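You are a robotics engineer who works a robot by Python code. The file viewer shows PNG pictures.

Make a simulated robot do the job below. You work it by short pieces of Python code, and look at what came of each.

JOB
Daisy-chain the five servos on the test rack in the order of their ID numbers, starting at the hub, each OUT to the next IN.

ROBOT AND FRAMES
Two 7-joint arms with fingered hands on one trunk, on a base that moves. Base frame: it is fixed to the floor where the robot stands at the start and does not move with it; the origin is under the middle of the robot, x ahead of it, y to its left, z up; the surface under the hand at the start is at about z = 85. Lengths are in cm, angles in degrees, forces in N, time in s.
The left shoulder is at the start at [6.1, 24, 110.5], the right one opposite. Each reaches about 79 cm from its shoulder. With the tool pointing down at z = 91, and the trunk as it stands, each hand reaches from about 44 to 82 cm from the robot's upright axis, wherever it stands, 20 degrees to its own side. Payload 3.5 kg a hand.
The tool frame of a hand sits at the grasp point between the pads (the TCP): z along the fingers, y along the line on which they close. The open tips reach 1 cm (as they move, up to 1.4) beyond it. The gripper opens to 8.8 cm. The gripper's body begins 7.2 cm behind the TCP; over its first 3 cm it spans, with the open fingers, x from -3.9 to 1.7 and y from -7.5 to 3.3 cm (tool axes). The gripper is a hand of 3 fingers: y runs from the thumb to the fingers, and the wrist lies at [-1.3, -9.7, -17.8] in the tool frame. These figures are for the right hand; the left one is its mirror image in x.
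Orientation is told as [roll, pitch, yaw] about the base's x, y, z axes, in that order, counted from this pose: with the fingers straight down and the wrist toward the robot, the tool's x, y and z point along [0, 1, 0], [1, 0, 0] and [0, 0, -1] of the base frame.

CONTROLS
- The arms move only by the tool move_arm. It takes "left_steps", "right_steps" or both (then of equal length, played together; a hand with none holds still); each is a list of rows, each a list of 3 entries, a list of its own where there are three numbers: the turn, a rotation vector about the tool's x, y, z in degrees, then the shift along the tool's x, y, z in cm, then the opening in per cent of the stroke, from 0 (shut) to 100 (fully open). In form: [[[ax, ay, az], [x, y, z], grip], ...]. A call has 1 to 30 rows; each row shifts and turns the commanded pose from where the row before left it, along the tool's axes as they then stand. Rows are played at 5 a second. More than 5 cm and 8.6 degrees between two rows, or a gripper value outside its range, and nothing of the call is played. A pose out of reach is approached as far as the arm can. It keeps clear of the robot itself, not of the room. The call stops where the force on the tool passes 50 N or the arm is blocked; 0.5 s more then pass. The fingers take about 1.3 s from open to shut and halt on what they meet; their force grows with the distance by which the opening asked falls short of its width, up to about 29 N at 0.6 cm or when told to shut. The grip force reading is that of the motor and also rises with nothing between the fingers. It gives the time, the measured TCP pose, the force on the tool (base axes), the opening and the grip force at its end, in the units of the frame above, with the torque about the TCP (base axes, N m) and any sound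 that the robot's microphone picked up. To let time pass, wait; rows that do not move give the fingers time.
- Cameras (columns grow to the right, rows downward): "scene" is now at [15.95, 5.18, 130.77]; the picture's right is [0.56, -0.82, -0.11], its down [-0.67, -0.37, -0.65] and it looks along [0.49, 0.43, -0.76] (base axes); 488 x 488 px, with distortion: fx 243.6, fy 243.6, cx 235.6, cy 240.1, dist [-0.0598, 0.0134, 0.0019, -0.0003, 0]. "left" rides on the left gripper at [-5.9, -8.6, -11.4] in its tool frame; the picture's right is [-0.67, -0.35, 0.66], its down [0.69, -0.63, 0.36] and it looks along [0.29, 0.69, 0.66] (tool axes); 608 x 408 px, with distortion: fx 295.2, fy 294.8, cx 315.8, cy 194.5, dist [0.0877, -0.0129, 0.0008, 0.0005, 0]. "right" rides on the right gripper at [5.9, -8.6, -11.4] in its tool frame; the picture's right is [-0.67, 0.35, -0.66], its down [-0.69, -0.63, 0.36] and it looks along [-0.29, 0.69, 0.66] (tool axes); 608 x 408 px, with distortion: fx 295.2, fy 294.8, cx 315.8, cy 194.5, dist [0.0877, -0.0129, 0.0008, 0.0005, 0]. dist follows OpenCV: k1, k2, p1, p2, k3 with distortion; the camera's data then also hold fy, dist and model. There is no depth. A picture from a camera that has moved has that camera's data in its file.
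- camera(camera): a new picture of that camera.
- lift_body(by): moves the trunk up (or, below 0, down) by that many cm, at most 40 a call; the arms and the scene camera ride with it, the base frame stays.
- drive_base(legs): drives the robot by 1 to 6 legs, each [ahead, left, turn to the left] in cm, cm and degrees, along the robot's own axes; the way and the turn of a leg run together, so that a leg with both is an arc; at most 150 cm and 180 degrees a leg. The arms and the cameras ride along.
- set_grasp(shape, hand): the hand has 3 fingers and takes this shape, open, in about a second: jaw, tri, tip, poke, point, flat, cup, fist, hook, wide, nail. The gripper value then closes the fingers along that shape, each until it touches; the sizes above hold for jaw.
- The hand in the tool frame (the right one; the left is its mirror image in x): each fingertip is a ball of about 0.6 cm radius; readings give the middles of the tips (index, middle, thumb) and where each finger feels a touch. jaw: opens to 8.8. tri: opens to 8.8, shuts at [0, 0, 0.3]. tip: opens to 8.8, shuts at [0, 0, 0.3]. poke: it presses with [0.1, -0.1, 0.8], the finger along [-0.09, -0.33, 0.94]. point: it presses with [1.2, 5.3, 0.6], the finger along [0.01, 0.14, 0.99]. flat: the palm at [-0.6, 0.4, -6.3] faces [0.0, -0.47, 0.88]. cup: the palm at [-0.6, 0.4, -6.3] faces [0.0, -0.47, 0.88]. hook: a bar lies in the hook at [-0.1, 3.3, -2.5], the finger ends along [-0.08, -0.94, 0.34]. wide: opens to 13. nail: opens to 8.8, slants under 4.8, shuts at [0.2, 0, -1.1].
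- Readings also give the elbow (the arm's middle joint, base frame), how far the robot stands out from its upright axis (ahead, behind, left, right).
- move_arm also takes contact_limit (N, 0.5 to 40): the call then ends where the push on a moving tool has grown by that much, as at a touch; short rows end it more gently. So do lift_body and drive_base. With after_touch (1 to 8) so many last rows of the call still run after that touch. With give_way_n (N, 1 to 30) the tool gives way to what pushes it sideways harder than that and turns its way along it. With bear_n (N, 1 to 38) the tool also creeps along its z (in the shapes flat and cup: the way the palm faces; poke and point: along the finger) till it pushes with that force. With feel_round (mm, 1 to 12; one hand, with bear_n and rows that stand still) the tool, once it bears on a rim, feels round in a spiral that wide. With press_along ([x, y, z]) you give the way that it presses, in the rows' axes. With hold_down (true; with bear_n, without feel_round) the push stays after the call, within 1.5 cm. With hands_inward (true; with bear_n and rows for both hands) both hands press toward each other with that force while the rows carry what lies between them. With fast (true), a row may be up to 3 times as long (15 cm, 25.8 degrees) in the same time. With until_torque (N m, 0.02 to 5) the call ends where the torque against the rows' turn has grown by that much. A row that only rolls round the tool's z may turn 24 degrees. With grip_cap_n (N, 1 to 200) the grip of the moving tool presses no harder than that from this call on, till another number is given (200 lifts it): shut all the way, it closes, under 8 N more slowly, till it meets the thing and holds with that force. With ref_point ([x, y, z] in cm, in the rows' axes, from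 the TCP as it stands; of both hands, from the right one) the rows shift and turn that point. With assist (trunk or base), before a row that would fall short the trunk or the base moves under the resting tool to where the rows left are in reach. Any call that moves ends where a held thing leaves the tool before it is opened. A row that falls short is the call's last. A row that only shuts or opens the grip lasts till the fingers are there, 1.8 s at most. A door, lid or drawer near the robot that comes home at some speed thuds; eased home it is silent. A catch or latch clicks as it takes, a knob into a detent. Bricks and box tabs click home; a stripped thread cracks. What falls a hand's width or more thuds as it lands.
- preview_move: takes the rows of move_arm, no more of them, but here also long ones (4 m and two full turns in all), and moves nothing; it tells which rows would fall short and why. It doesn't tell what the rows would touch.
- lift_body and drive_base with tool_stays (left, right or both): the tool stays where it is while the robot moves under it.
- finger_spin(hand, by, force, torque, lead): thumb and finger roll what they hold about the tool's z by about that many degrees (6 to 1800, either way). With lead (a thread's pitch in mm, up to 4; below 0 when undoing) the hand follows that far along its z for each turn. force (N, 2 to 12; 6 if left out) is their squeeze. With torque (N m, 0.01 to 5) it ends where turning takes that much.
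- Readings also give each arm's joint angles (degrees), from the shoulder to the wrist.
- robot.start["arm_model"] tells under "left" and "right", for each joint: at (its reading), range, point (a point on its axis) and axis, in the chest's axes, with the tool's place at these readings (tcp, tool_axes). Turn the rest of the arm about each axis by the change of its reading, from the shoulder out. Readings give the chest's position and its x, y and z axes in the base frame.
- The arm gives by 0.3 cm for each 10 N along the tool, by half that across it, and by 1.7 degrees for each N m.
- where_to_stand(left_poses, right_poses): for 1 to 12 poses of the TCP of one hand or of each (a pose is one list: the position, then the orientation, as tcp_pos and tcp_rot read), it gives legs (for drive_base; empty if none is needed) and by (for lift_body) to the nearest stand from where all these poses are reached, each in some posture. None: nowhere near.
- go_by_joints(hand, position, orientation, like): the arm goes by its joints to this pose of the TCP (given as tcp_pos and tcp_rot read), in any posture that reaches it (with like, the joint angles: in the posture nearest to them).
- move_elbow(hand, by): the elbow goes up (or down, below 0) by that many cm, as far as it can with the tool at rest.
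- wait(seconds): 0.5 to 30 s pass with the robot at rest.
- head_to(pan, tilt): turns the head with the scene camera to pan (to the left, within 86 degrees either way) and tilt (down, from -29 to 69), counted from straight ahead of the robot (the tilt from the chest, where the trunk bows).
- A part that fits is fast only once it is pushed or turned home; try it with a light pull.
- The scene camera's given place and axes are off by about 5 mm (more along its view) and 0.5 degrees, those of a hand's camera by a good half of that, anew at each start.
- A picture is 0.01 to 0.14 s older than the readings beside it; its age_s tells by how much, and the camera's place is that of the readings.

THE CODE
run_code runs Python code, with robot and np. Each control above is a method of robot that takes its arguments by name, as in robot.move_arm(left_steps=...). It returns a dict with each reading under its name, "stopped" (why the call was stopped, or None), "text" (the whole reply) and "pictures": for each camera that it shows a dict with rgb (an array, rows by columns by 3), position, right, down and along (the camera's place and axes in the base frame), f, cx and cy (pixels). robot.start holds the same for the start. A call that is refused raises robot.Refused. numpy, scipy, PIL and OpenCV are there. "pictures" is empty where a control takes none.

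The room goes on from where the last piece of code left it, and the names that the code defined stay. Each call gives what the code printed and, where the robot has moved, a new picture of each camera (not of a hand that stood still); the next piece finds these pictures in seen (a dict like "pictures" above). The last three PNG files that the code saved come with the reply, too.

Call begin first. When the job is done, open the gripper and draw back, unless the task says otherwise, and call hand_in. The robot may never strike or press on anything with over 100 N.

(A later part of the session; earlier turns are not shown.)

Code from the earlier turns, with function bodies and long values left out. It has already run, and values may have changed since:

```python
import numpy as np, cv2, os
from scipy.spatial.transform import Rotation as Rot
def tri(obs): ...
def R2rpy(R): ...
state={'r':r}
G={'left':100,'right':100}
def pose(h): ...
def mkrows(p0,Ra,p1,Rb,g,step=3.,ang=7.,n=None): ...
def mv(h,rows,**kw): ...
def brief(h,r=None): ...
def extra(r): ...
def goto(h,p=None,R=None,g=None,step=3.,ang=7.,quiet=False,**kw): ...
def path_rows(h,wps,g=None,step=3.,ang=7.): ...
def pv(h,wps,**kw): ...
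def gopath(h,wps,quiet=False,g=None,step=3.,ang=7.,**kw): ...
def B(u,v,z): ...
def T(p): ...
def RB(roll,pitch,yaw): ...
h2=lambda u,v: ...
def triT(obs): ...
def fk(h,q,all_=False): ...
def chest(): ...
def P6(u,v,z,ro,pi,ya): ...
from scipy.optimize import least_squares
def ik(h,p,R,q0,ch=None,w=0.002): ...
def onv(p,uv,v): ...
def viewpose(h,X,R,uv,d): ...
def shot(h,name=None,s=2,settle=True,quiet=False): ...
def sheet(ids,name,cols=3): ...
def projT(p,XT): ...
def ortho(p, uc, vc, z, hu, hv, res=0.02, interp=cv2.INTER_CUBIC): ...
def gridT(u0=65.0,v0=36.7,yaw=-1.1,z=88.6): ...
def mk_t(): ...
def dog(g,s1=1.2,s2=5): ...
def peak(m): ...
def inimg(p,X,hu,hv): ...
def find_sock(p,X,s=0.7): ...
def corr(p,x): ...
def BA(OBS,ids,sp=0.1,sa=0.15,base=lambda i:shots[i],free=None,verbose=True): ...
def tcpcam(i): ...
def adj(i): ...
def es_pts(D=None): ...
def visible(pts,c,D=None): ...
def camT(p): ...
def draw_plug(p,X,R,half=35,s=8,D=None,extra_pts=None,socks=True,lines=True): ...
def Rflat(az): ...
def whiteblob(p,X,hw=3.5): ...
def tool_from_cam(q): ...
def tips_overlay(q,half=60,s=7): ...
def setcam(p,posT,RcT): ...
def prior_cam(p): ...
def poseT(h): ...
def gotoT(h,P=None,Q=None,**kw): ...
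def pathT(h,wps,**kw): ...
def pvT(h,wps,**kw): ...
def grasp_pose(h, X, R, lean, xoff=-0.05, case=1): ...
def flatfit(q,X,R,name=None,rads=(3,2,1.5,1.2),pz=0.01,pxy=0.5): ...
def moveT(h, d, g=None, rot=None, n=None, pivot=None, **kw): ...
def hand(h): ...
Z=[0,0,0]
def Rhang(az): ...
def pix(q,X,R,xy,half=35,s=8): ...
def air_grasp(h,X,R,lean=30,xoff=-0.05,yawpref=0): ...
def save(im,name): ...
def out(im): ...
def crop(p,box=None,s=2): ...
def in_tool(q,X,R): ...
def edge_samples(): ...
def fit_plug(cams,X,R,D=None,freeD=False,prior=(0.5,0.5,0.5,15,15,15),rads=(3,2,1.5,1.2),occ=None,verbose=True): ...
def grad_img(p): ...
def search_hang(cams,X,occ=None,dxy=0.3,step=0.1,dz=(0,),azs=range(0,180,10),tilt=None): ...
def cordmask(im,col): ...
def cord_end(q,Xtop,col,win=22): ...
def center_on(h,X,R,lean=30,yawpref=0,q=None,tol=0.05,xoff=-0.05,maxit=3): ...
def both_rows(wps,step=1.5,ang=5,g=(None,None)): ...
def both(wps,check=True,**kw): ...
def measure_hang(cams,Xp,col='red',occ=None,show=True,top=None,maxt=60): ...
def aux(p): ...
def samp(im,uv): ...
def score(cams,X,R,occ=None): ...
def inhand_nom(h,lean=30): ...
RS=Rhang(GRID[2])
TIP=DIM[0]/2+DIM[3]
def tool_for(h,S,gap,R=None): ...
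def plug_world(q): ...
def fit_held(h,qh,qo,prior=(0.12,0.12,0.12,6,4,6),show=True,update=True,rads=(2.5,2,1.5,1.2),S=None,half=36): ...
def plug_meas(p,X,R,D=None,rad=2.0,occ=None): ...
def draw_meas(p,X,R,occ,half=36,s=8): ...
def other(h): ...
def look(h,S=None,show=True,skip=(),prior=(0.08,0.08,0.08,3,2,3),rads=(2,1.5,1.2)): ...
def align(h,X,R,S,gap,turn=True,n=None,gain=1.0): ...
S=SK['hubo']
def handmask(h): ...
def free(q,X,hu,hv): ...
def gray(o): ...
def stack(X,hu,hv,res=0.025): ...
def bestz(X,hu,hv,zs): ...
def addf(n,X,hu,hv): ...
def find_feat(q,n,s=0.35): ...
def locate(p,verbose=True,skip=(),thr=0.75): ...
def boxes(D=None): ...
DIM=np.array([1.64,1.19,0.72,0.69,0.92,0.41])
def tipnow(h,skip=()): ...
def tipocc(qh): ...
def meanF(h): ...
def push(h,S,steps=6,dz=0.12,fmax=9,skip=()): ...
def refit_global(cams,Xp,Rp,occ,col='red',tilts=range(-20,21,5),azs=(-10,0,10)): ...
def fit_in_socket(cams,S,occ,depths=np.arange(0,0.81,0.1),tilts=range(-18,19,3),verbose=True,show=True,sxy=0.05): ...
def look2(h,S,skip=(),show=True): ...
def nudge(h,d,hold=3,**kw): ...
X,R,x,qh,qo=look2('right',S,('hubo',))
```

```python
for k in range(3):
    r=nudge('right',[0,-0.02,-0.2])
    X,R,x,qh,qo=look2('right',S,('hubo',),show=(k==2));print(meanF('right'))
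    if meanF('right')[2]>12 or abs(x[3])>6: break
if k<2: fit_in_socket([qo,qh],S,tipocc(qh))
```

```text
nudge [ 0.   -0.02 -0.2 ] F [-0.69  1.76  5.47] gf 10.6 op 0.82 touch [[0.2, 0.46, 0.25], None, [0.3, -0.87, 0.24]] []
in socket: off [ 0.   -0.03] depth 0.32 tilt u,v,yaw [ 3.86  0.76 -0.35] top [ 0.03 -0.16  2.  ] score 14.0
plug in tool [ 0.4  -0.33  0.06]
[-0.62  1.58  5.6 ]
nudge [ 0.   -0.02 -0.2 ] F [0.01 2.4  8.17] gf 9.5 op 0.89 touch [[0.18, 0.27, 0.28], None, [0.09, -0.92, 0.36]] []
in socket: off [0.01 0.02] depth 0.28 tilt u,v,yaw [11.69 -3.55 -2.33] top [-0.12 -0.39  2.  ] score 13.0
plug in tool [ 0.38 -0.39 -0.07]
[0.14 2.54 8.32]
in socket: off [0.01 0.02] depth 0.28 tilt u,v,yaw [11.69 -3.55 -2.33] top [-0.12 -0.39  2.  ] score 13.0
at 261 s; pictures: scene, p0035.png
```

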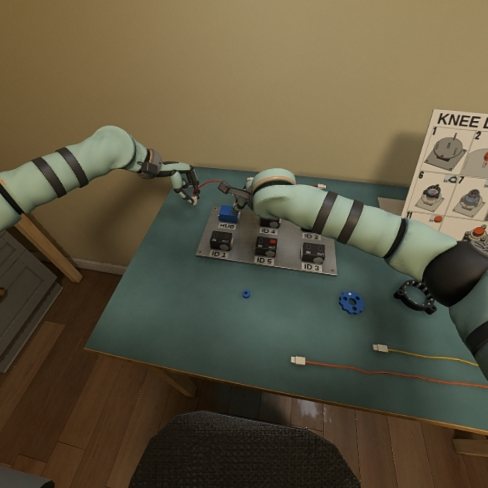

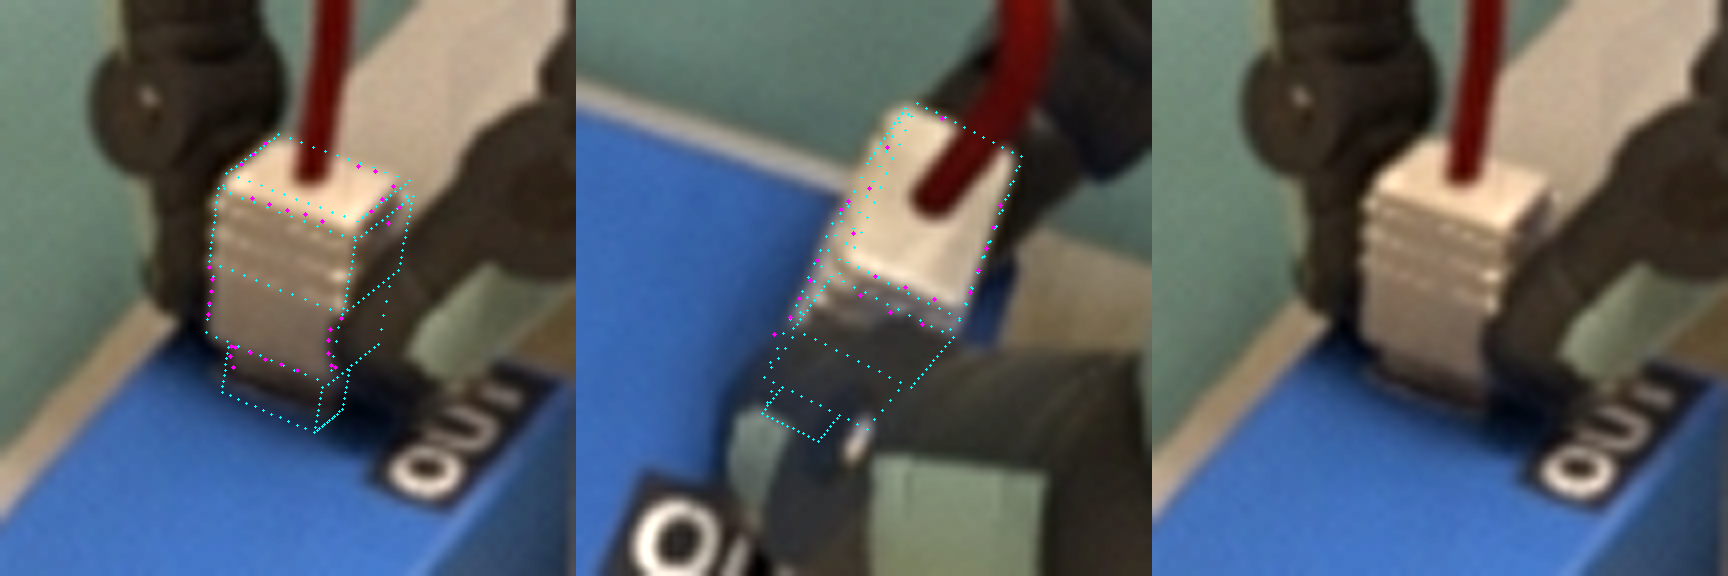

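```python
r=nudge('right',[0,0.12,0.35])
X,R,x,qh,qo=look2('right',S,('hubo',),show=False);print(meanF('right'))
for k in range(2):
    r=nudge('right',[0,0.0,0.15])
    X,R,x,qh,qo=look2('right',S,('hubo',),show=(k==1));print(meanF('right'),poseT('right')[0])
```

```text
nudge [0.   0.12 0.35] F [-0.08  1.25  2.79] gf 10.0 op 0.9 touch [[0.06, 0.34, 0.32], None, [-0.01, -0.9, 0.18]] []
in socket: off [0.   0.02] depth 0.29 tilt u,v,yaw [10.99 -2.9  -1.09] top [-0.1  -0.37  2.  ] score 13.7
plug in tool [ 0.25 -0.38 -0.01]
[-0.11  1.04  2.84]
nudge [0.   0.   0.15] F [-0.67  1.66  0.84] gf 9.8 op 0.88 touch [[0.02, 0.28, 0.32], None, [-0.14, -0.89, 0.23]] []
in socket: off [0.01 0.02] depth 0.28 tilt u,v,yaw [10.34 -2.8  -0.49] top [-0.09 -0.35  2.02] score 13.8
plug in tool [ 0.22 -0.4   0.01]
[-0.93  1.74  0.84] [69.78 45.29 89.73]
nudge [0.   0.   0.15] F [-0.12  1.64 -1.52] gf 9.8 op 0.83 touch [[0.1, 0.3, 0.29], None, [-0.1, -0.75, 0.16]] []
in socket: off [-0.    0.03] depth 0.26 tilt u,v,yaw [ 9.7  -2.45 -1.15] top [-0.09 -0.32  2.04] score 13.2
plug in tool [ 0.2  -0.34  0.06]
[-0.69  1.51 -1.59] [69.61 45.23 89.76]
at 266 s; pictures: scene, p0036.png
```

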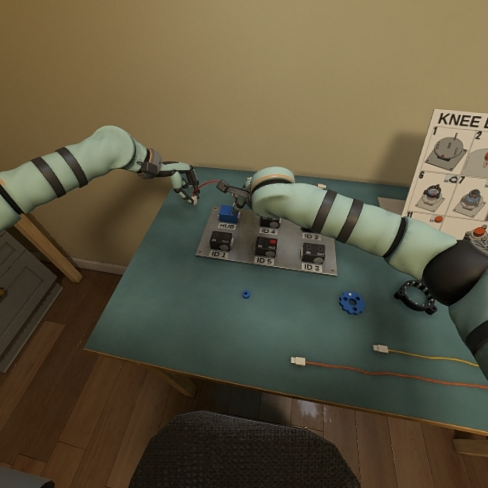

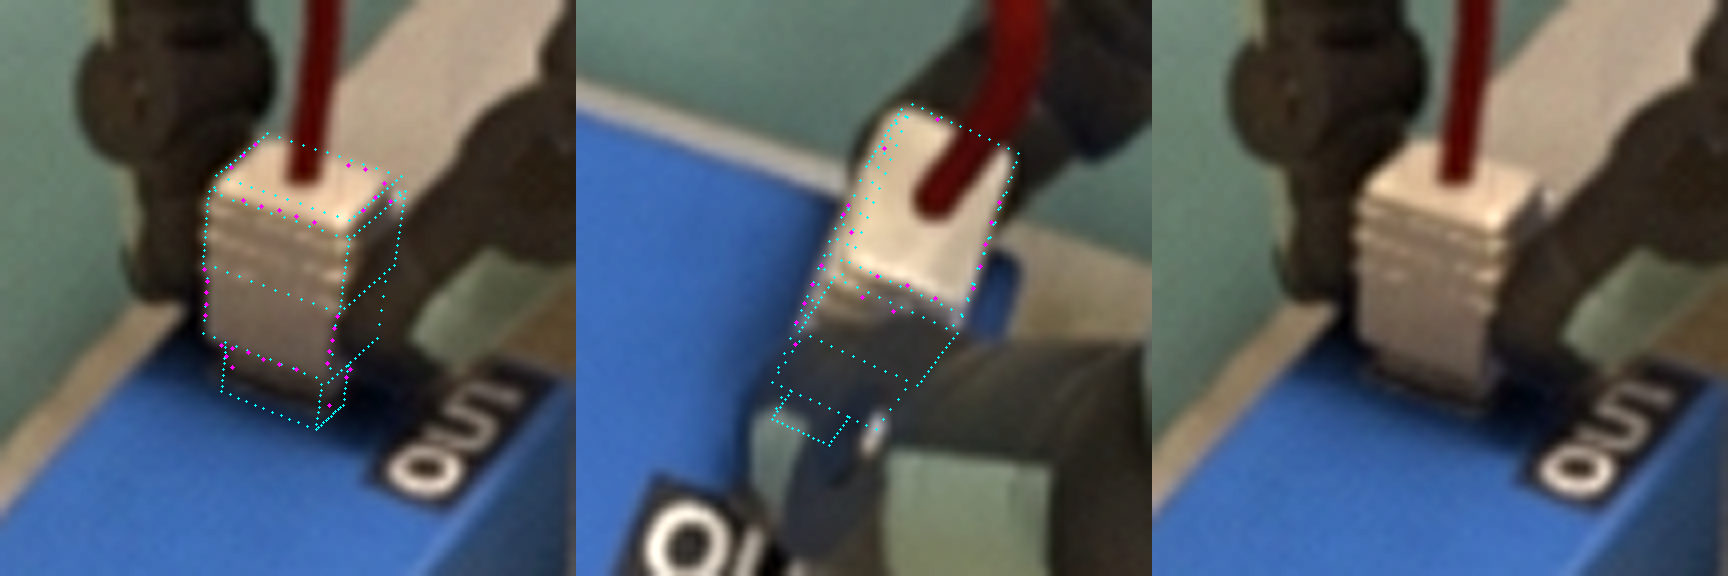

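```python
for k in range(3):
    r=nudge('right',[0,0.15,0.0])
    X,R,x,qh,qo=look2('right',S,('hubo',),show=False);print(meanF('right'),poseT('right')[0])
    if x[3]<2: break
fit_in_socket([qo,qh],S,tipocc(qh))
```

```text
nudge [0.   0.15 0.  ] F [-1.01  0.25 -0.97] gf 9.9 op 0.78 touch [[0.06, 0.44, 0.32], None, [-0.14, -0.78, 0.22]] []
in socket: off [ 0.01 -0.01] depth 0.31 tilt u,v,yaw [ 3.12 -0.7  -1.39] top [-0.01 -0.12  2.02] score 13.3
plug in tool [ 0.19 -0.31  0.1 ]
[-0.62 -0.01 -0.95] [69.62 45.35 89.89]
nudge [0.   0.15 0.  ] F [-1.98 -0.79 -1.29] gf 10.4 op 0.79 touch [[0.06, 0.36, 0.35], None, [-0.19, -0.83, 0.21]] []
in socket: off [0.03 0.01] depth 0.32 tilt u,v,yaw [-1.85  2.67 -3.07] top [0.12 0.08 2.  ] score 13.2
plug in tool [ 0.16 -0.3   0.15]
[-2.35 -0.03 -1.08] [69.66 45.55 89.97]
in socket: off [0.03 0.01] depth 0.32 tilt u,v,yaw [-1.85  2.67 -3.07] top [0.12 0.08 2.  ] score 13.2
at 269 s; pictures: scene, p0037.png
```

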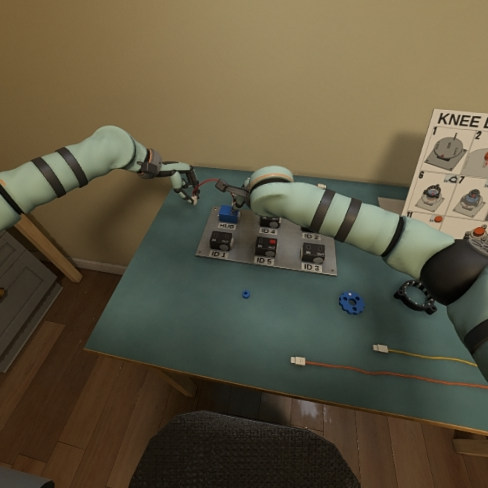

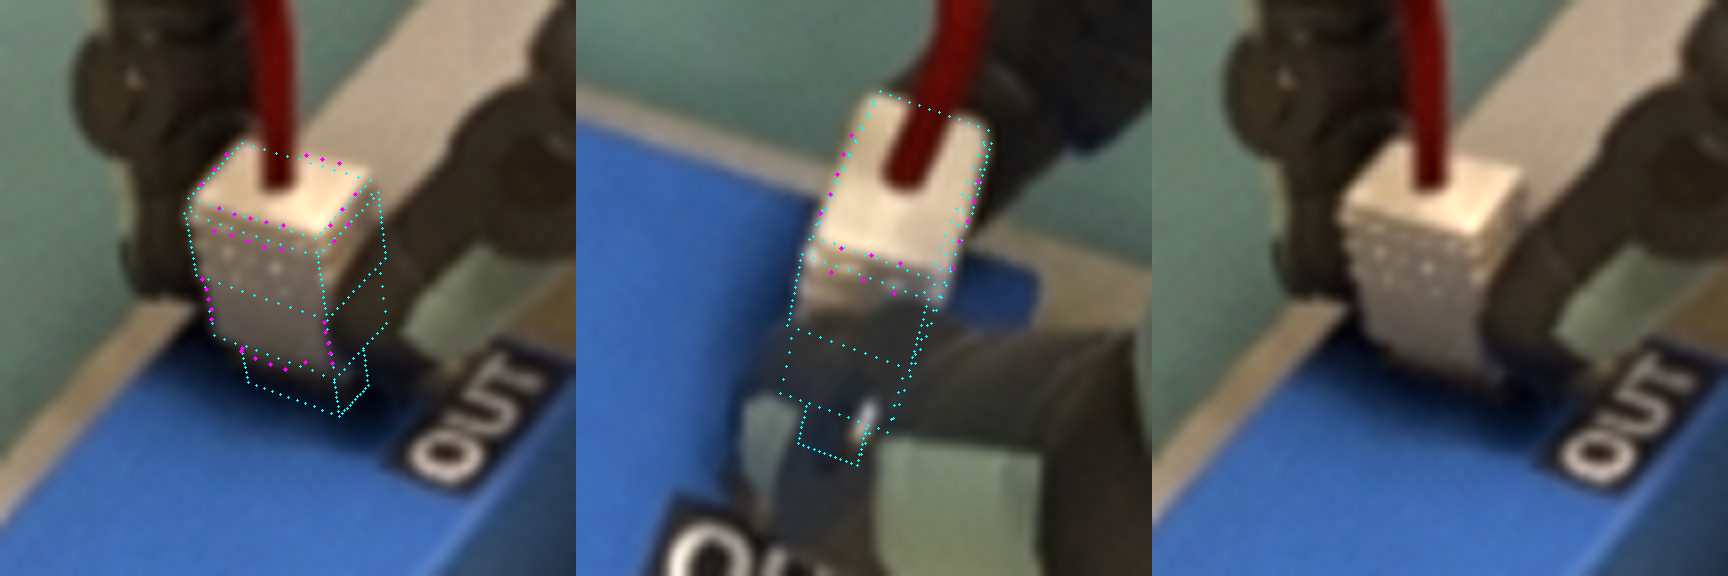

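```python
r=nudge('right',[-0.06,0,0.0])
r=mv('right',[[Z,Z,27]]*4);hand('right')
r=moveT('right',[0,0,0.3],n=2)
X,R,x,qh,qo=look2('right',S,('hubo',));print(meanF('right'),poseT('right')[0])
```

```text
nudge [-0.06  0.    0.  ] F [-1.05 -0.1  -2.69] gf 10.5 op 0.78 touch [[0.13, 0.37, 0.3], None, [-0.01, -0.81, 0.24]] []
right T [69.67 45.41 89.93] rpy [31.6 -1.6 -7.9] F [-0.24 -0.34 -0.3 ] M [ 0.01  0.02 -0.03] op 2.29 gf 0.1 tips [[-0.01, 1.73, 0.39], [-0.05, -1.93, 0.2]] stop None ['left_mean force: [-0.09, -0.03, 0.17]', 'left_touch: [[-0.2, 0.46, 0.35], -, [-0.13, -0.8, 0.17]]', 'right_mean force: [-0.14, -0.01, -0.62]']
in socket: off [-0.01  0.04] depth 0.17 tilt u,v,yaw [ 0.12 -0.13 -0.57] top [-0.02  0.04  2.16] score 11.8
plug in tool [ 0.06 -0.3   0.15]
[-0.17 -0.06  0.26] [69.75 45.69 90.11]
at 273 s; pictures: scene, right, p0038.png
```

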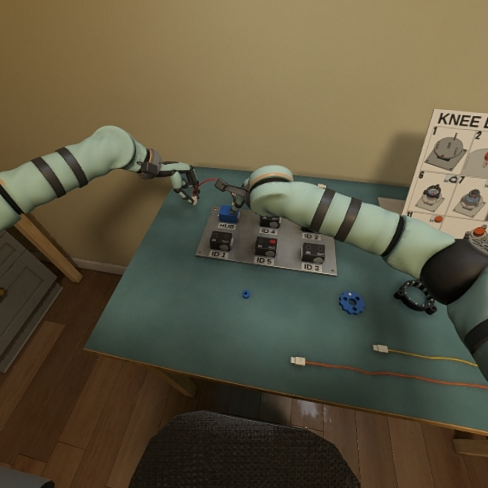

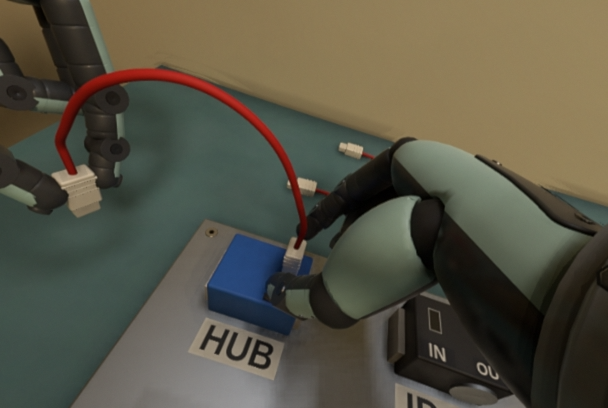

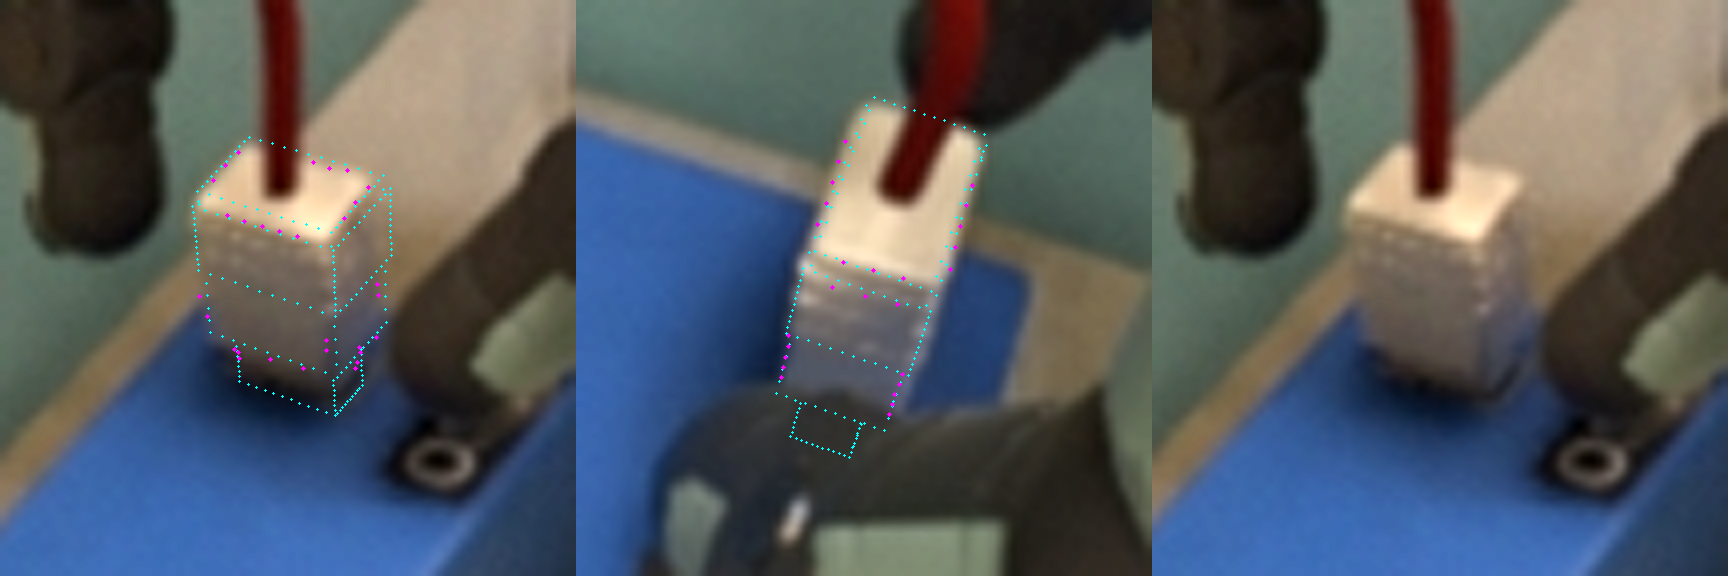

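```python
r=moveT('right',[0,-3,1.5],n=3)
w=[((71,40,92.5),(0,-30,0))];print(pvT('right',w))
r=pathT('right',w,step=1.5,ang=5);print(T(r['right_elbow']),r['right_joint angles'])
a=shot('left',quiet=True);b=shot('right',settle=False);qo=locate(a,skip=('hubo',));qh=locate(b,skip=('hubo',))
X,R,x=fit_in_socket([qh,qo],S,None,tilts=range(-6,7,3))
```

```text
['every row is in reach']
right pos [51.3, 63.13, 92.67] rot [-0.3, -29.8, 21.6] F [0.4, -0.4, -0.9] M [0.02, 0.0, 0.02] op 2.29 gf 0.2 stop None ['left_touch: [[-0.16, 0.4, 0.29], -, [-0.05, -0.77, 0.23]]', "right joints allow a turn about the tool's z of: [70.0, -70.0]"]
[ 46.52  10.81 106.8 ] [87.1, 24.0, -76.1, 87.9, 41.1, -96.8, 120.9]
shot 117 right cam T [57.74 45.83 98.07]
located 116 9 rms 0.06 d [ 0.12 -0.02 -0.01] [-0.02  0.02  0.11]
located 117 4 rms 0.04 d [0.02 0.02 0.07] [ 0.03 -0.04 -0.02]
in socket: off [0.05 0.01] depth 0.18 tilt u,v,yaw [-0.66 -1.79 -1.94] top [-0.02  0.03  2.15] score 15.3
at 277 s; pictures: scene, right, p0039.png
```

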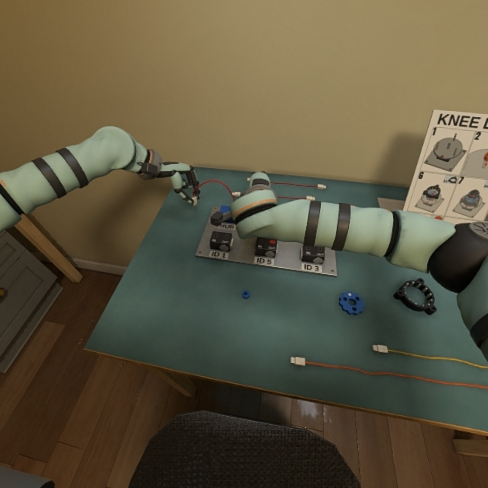

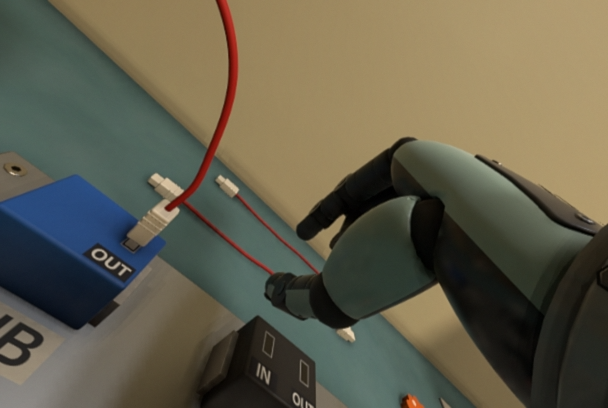

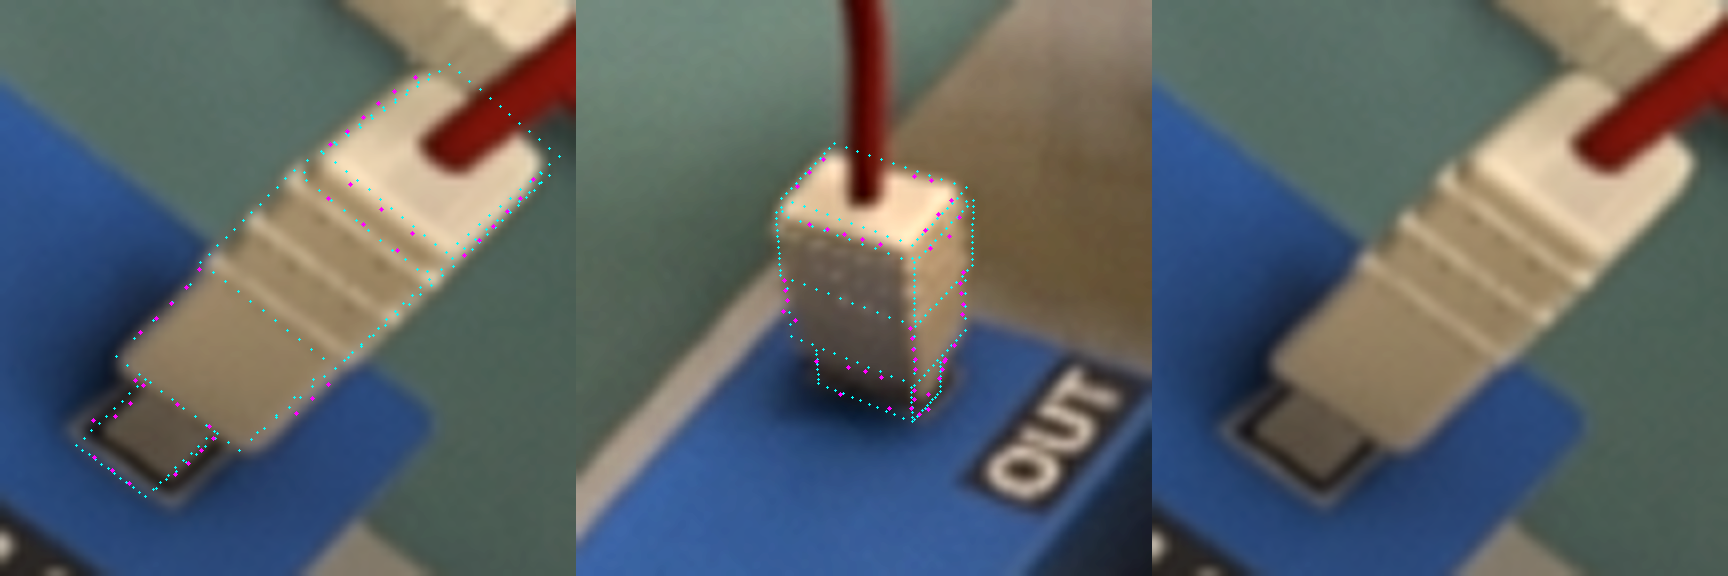

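```python
Xs=S+[0,0,TIP-0.19]
Pg,Qg,ap=air_grasp('right',Xs,RS,lean=18,xoff=-0.35);Pg=Pg+[0.15,0,0];print(Pg,R2rpy(Qg))
r=pathT('right',[(Pg+[0,-3,1.5],Qg),(Pg+[0,-1.5,0.2],Qg)],step=1.5,ang=5,g=30)
def servo_to(h,Pg,tol=0.07,maxit=4,skip=()):
    for it in range(maxit+1):
        q=locate(shot(h,quiet=True),False,skip=skip);d=Pg-tool_from_cam(q)[0]
        if np.linalg.norm(d)<tol or it==maxit: break
        moveT(h,d,n=max(1,int(np.linalg.norm(d)/0.5)+1))
    print('servo',it,'left',d,'nobs',q['nobs']);return q
q=servo_to('right',Pg,skip=('hubo',))
X,R,x,qh,qo=look2('right',S,('hubo',));hand('right')
```

```text
[69.62 45.62 90.69] [18.    0.   -0.93]
right pos [48.61, 66.64, 90.97] rot [17.8, 0.1, 20.6] F [-0.2, 0.7, 0.2] M [0.0, -0.01, 0.01] op 2.57 gf 0.0 stop None ['left_touch: [[-0.09, 0.43, 0.3], -, [-0.09, -0.78, 0.24]]', "right joints allow a turn about the tool's z of: [60.0, -100.0]"]
servo 4 left [-0.02 -0.04  0.02] nobs 5
in socket: off [0.01 0.06] depth 0.26 tilt u,v,yaw [1.24 0.79 2.76] top [0.04 0.02 2.07] score 10.6
plug in tool [-0.12 -0.15  0.69]
right T [69.61 45.62 90.73] rpy [17.8  0.  -0.9] F [0.65 0.28 0.2 ] M [-0.02 -0.    0.04] op 2.57 gf 0.1 tips [[-0.03, 1.86, 0.45], [-0.21, -1.95, 0.2]] stop None ['left_mean force: [-0.13, -0.12, -0.06]', 'left_touch: [[-0.13, 0.44, 0.3], -, [-0.04, -0.85, 0.18]]', 'right_mean force: [-0.35, -0.14, 0.06]']
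at 285 s; pictures: scene, right, p0040.png
```

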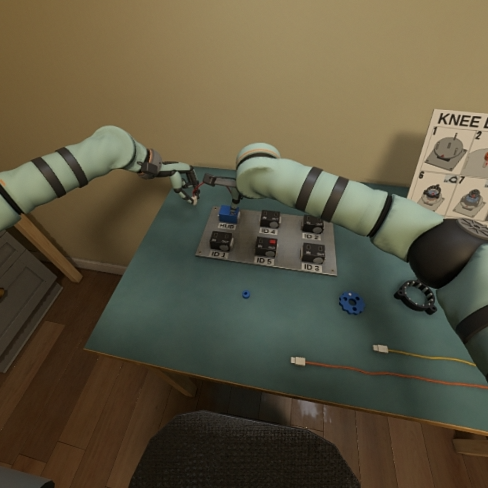

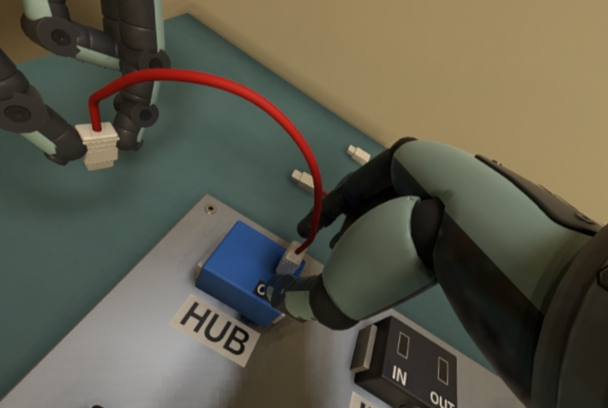

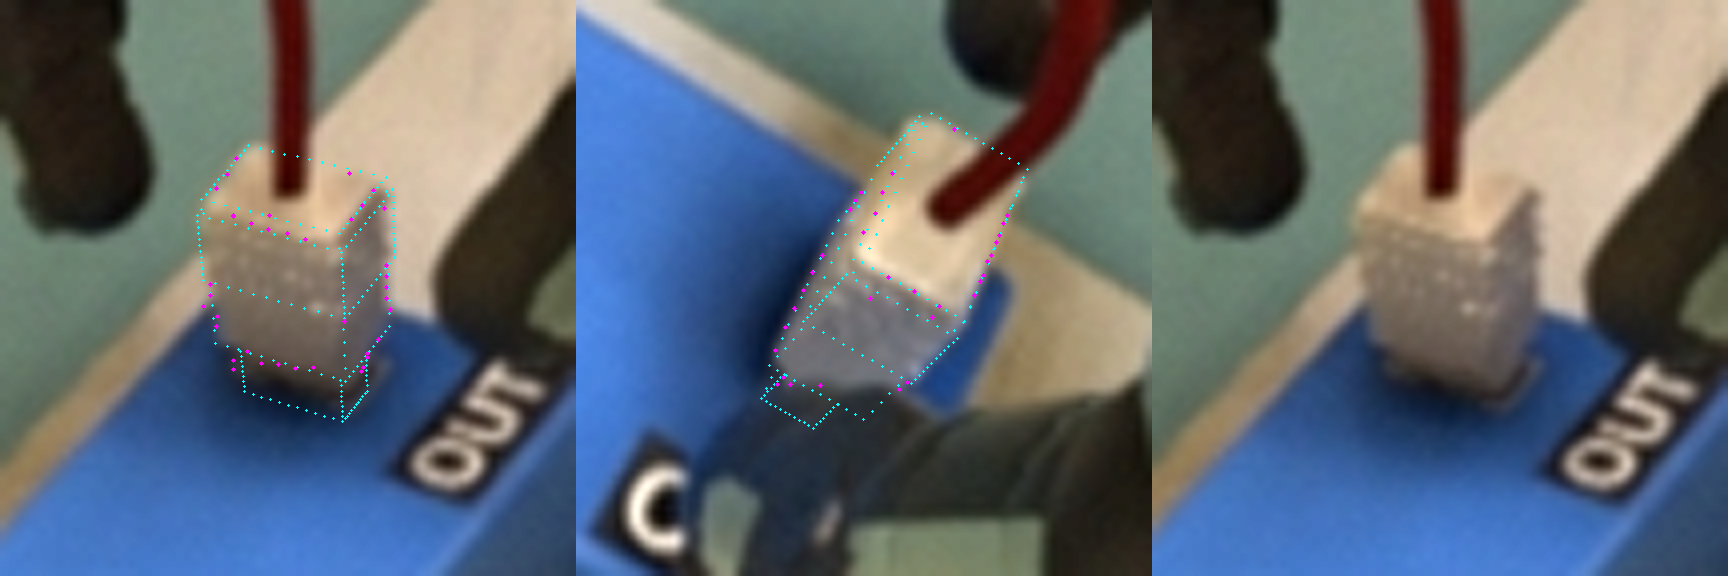

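```python
r=mv('right',[[Z,Z,0]]*4,grip_cap_n=7);hand('right')
r=mv('right',[[Z,Z,0]]*4,grip_cap_n=20);hand('right')
X,R,x,qh,qo=look2('right',S,('hubo',));hand('right')
```

```text
right T [69.6  45.62 90.69] rpy [17.8  0.1 -0.9] F [-0.67 -0.6   0.3 ] M [-0.04 -0.   -0.01] op 0.53 gf 6.8 tips [[0.05, 0.86, 0.38], [0.01, -1.14, 0.32]] stop None ['left_mean force: [0.08, -0.39, 0.01]', 'left_touch: [[-0.13, 0.34, 0.26], -, [-0.01, -0.8, 0.22]]', 'right_mean force: [0.13, 0.13, 0.11]', 'right_touch: [[0.0, 0.52, 0.44], -, [0.04, -0.63, 0.33]]']
right T [69.61 45.6  90.71] rpy [17.8  0.  -0.9] F [-0.43  0.81 -0.3 ] M [-0.   -0.01  0.01] op 0.4 gf 20.0 tips [[0.05, 0.86, 0.38], [0.01, -0.95, 0.19]] stop None ['left_mean force: [0.05, 0.14, -0.12]', 'left_touch: [[-0.14, 0.4, 0.37], -, [-0.12, -0.79, 0.21]]', 'right_mean force: [0.11, -0.14, -0.05]', 'right_touch: [[0.1, 0.48, 0.39], -, [-0.01, -0.69, 0.2]]']
in socket: off [0.01 0.06] depth 0.19 tilt u,v,yaw [-0.52 -3.53  1.13] top [-0.12  0.08  2.13] score 6.2
plug in tool [-0.05 -0.25  0.63]
right T [69.61 45.61 90.71] rpy [17.8  0.  -0.9] F [ 0.24  0.34 -0.7 ] M [-0.01  0.03 -0.01] op 0.4 gf 20.5 tips [[0.05, 0.86, 0.38], [0.01, -0.95, 0.19]] stop None ['left_mean force: [-0.3, 0.23, -0.13]', 'left_touch: [[-0.09, 0.41, 0.34], -, [-0.09, -0.76, 0.19]]', 'right_mean force: [0.11, 0.22, 0.44]', 'right_touch: [[0.09, 0.55, 0.44], -, [0.09, -0.65, 0.2]]']
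at 289 s; pictures: scene, right, p0041.png
```

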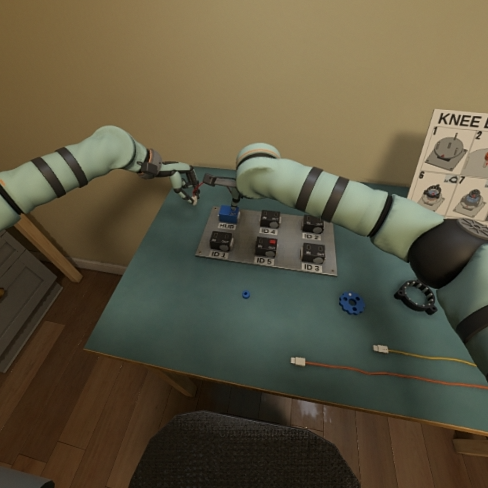

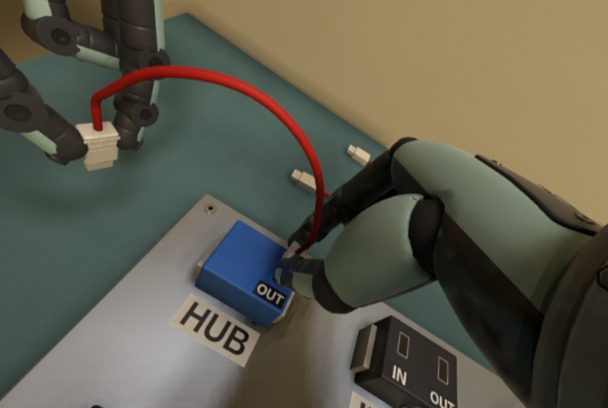

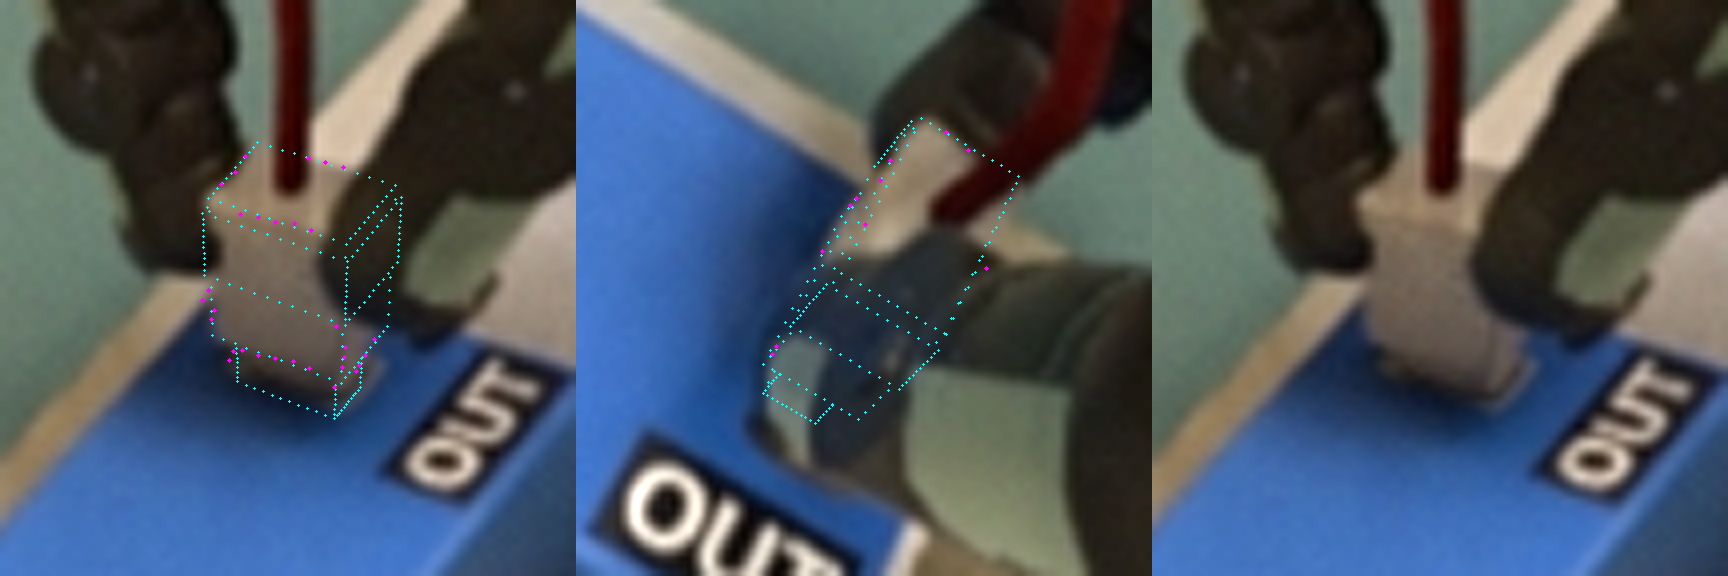

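```python
def toolpos(h,skip=()):
    q=locate(shot(h,quiet=True),False,skip=skip);return tool_from_cam(q)[0],q
def press(h,steps=6,dz=0.25,fmax=18,skip=(),kf=0.04):
    P0,q=toolpos(h,skip);F=meanF(h)
    for k in range(steps):
        lat=np.clip(F[:2]*kf,-0.1,0.1)*(abs(F[:2])>0.6)
        r=nudge(h,[lat[0],lat[1],-dz]);F1=meanF(h);P,q=toolpos(h,skip);F=(F1+meanF(h))/2
        print('   moved',P-P0,'F',F,extra_s())
        if F[2]>fmax or r['stopped']: break
def extra_s(): return [l for l in extra(state['r']) if not l.startswith(('left_','right_','left joints','right joints'))]
press('right',steps=5,fmax=16,skip=('hubo',))
X,R,x,qh,qo=look2('right',S,('hubo',));hand('right')
```

```text
nudge [ 0.    0.   -0.25] F [ 1.11 -0.11  0.84] gf 20.4 op 0.4 touch [[0.19, 0.53, 0.41], None, [0.08, -0.68, 0.2]] []
   moved [-0.02 -0.03 -0.05] F [ 1.15 -0.13  1.1 ] []
nudge [ 0.05 -0.   -0.25] F [1.95 0.29 6.11] gf 20.2 op 0.39 touch [[0.03, 0.46, 0.36], None, [-0.01, -0.76, 0.14]] []
   moved [-0.06 -0.11 -0.13] F [1.81 0.28 6.12] []
nudge [ 0.07  0.   -0.25] F [0.46 0.28 7.96] gf 19.8 op 0.4 touch [[0.11, 0.57, 0.39], None, [0.08, -0.67, 0.21]] []
   moved [ 0.   -0.04 -0.25] F [0.54 0.05 8.26] []
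nudge [ 0.    0.   -0.25] F [-0.18  0.03  7.43] gf 20.2 op 0.4 touch [[0.06, 0.54, 0.35], None, [0.15, -0.72, 0.18]] ['heard: snap']
   moved [ 0.01 -0.05 -0.61] F [-0.13  0.16  7.35] []
nudge [-0.    0.   -0.25] F [ 0.02 -0.39  9.8 ] gf 20.4 op 0.43 touch [[0.1, 0.52, 0.3], None, [0.12, -0.68, 0.19]] []
   moved [ 0.06 -0.03 -0.68] F [ 0.17 -0.57  9.7 ] []
in socket: off [-0.03  0.01] depth 0.65 tilt u,v,yaw [-3.43  3.78 -2.84] top [0.08 0.11 1.67] score 8.2
plug in tool [ 0.03 -0.21  0.43]
right T [69.6  45.51 89.94] rpy [17.8 -0.1 -0.7] F [0.67 0.06 9.2 ] M [ 0.03 -0.    0.  ] op 0.43 gf 19.9 tips [[0.09, 0.74, 0.33], [0.11, -1.17, 0.19]] stop None ['left_mean force: [0.05, 0.07, 0.14]', 'left_touch: [[-0.06, 0.38, 0.31], -, [-0.1, -0.79, 0.23]]', 'right_mean force: [0.39, -0.31, 9.76]', 'right_touch: [[0.05, 0.44, 0.33], -, [0.05, -0.71, 0.15]]']
at 298 s; pictures: scene, right, p0042.png
```

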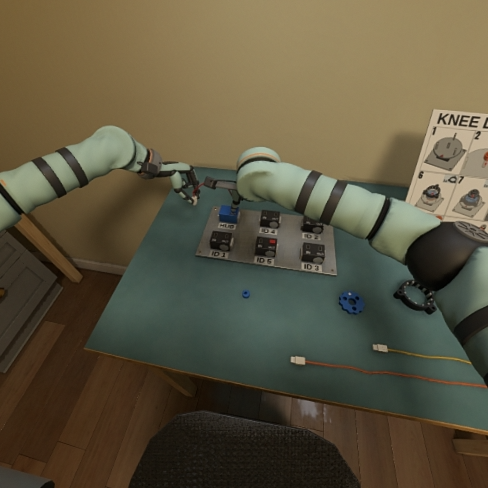

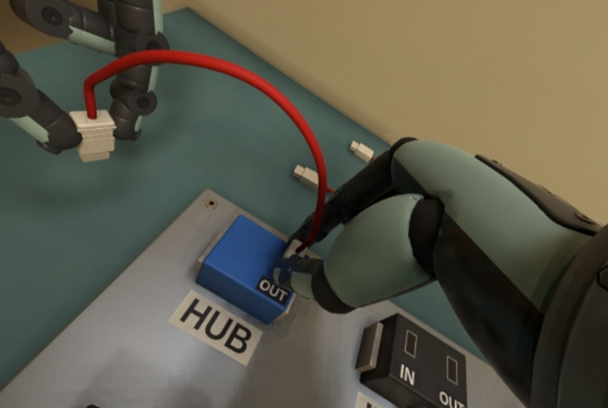

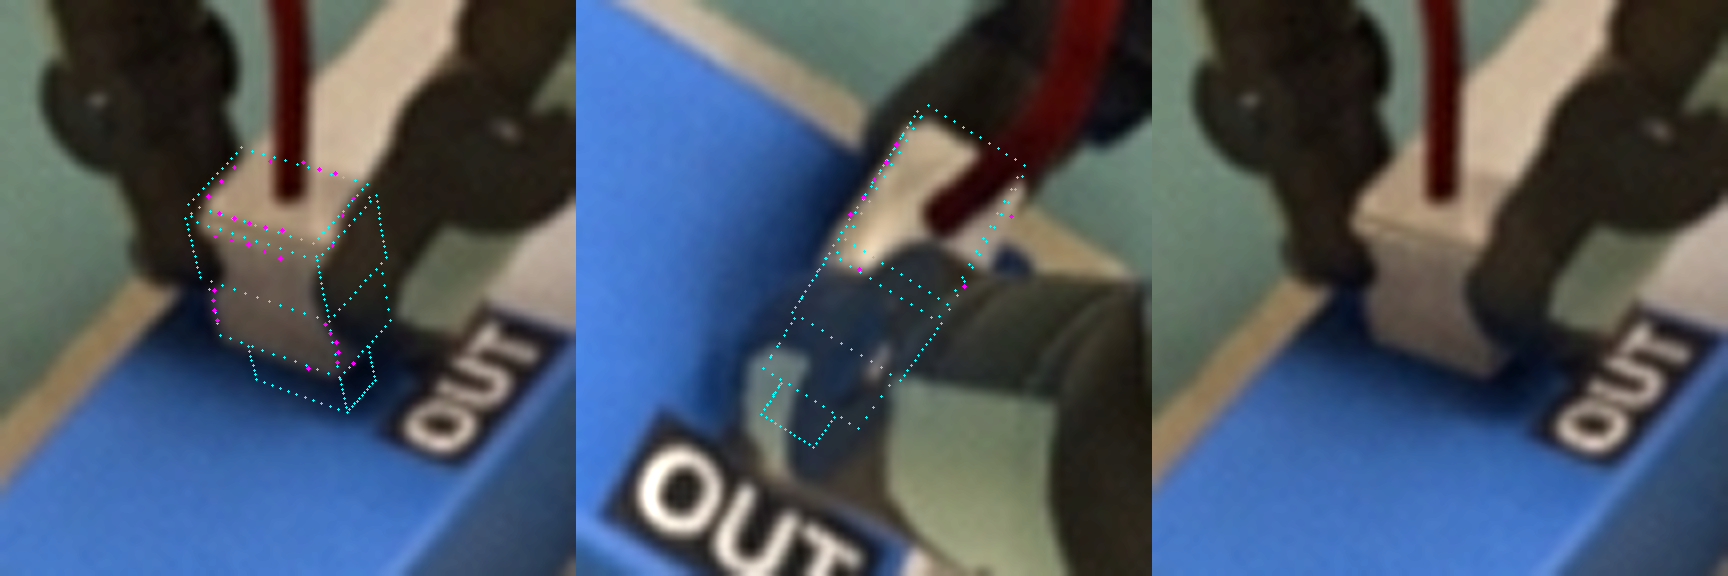

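```python
P0,_=toolpos('right',('hubo',))
r=nudge('right',[0,0,-0.2]);print(toolpos('right',('hubo',))[0]-P0)
def unload(h,target=0.0,maxit=6,skip=()):
    for k in range(maxit):
        F=meanF(h);e=F[2]-target
        if abs(e)<1.0: break
        nudge(h,[np.clip(F[0]*0.03,-.1,.1),np.clip(F[1]*0.03,-.1,.1),np.clip(e*0.055,-0.45,0.45)])
unload('right',-3.0);print(toolpos('right',('hubo',))[0]-P0,meanF('right'))
X,R,x,qh,qo=look2('right',S,('hubo',),show=False)
unload('right',1.0)
r=mv('right',[[Z,Z,27]]*4);hand('right')
r=moveT('right',[0,-2.5,2],n=4)
X,R,x,qh,qo=look2('right',S,('hubo',))
```

```text
nudge [ 0.   0.  -0.2] F [ 0.88  0.13 11.64] gf 19.9 op 0.44 touch [[0.11, 0.54, 0.29], None, [0.11, -0.76, 0.18]] []
[ 0.01  0.   -0.09]
nudge [0.02 0.   0.45] F [-0.44  0.67  4.37] gf 20.3 op 0.43 touch [[0.14, 0.43, 0.35], None, [-0.01, -0.8, 0.33]] []
nudge [-0.01  0.02  0.41] F [-0.18  0.74 -0.05] gf 20.1 op 0.41 touch [[0.05, 0.46, 0.3], None, [0.09, -0.68, 0.19]] []
nudge [-0.01  0.02  0.16] F [-1.6   0.54  0.21] gf 20.4 op 0.4 touch [[0.12, 0.4, 0.33], None, [0.02, -0.86, 0.27]] []
nudge [-0.05  0.02  0.18] F [-1.26 -1.04 -1.83] gf 20.1 op 0.38 touch [[0.09, 0.41, 0.33], None, [0.0, -0.78, 0.35]] []
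nudge [-0.04 -0.03  0.06] F [-0.27 -1.09 -1.  ] gf 20.2 op 0.41 touch [[0.11, 0.54, 0.32], None, [0.09, -0.72, 0.28]] []
nudge [-0.01 -0.03  0.11] F [ 0.07 -0.12  0.42] gf 20.1 op 0.46 touch [[0.06, 0.51, 0.25], None, [0.21, -0.73, 0.21]] ['heard: pop']
[-0.03 -0.01  0.73] [0.12 0.14 2.47]
in socket: off [-0.11  0.03] depth 0.04 tilt u,v,yaw [4.62 5.36 9.85] top [ 0.11 -0.15  2.27] score 6.3
plug in tool [-0.13 -0.17  0.49]
nudge [-0.02 -0.01  0.06] F [-1.24 -0.01  0.01] gf 19.9 op 0.44 touch [[0.09, 0.48, 0.3], None, [-0.06, -0.65, 0.3]] []
right T [69.72 45.64 90.65] rpy [17.8 -0.1 -0.9] F [ 0.82 -0.11 -0.1 ] M [ 0.04  0.   -0.01] op 2.17 gf 0.0 tips [[-0.07, 1.77, 0.44], [0.06, -1.85, 0.3]] stop None ['left_mean force: [-0.02, 0.03, -0.2]', 'left_touch: [[-0.23, 0.36, 0.32], -, [-0.12, -0.67, 0.2]]', 'right_mean force: [-0.04, -0.11, 0.26]']
in socket: off [ 0.02 -0.03] depth 0.50 tilt u,v,yaw [-5.24 -2.44  3.92] top [-0.06  0.13  1.82] score 5.7
plug in tool [ 1.66 -0.26  3.69]
at 315 s; pictures: scene, right, p0043.png
```

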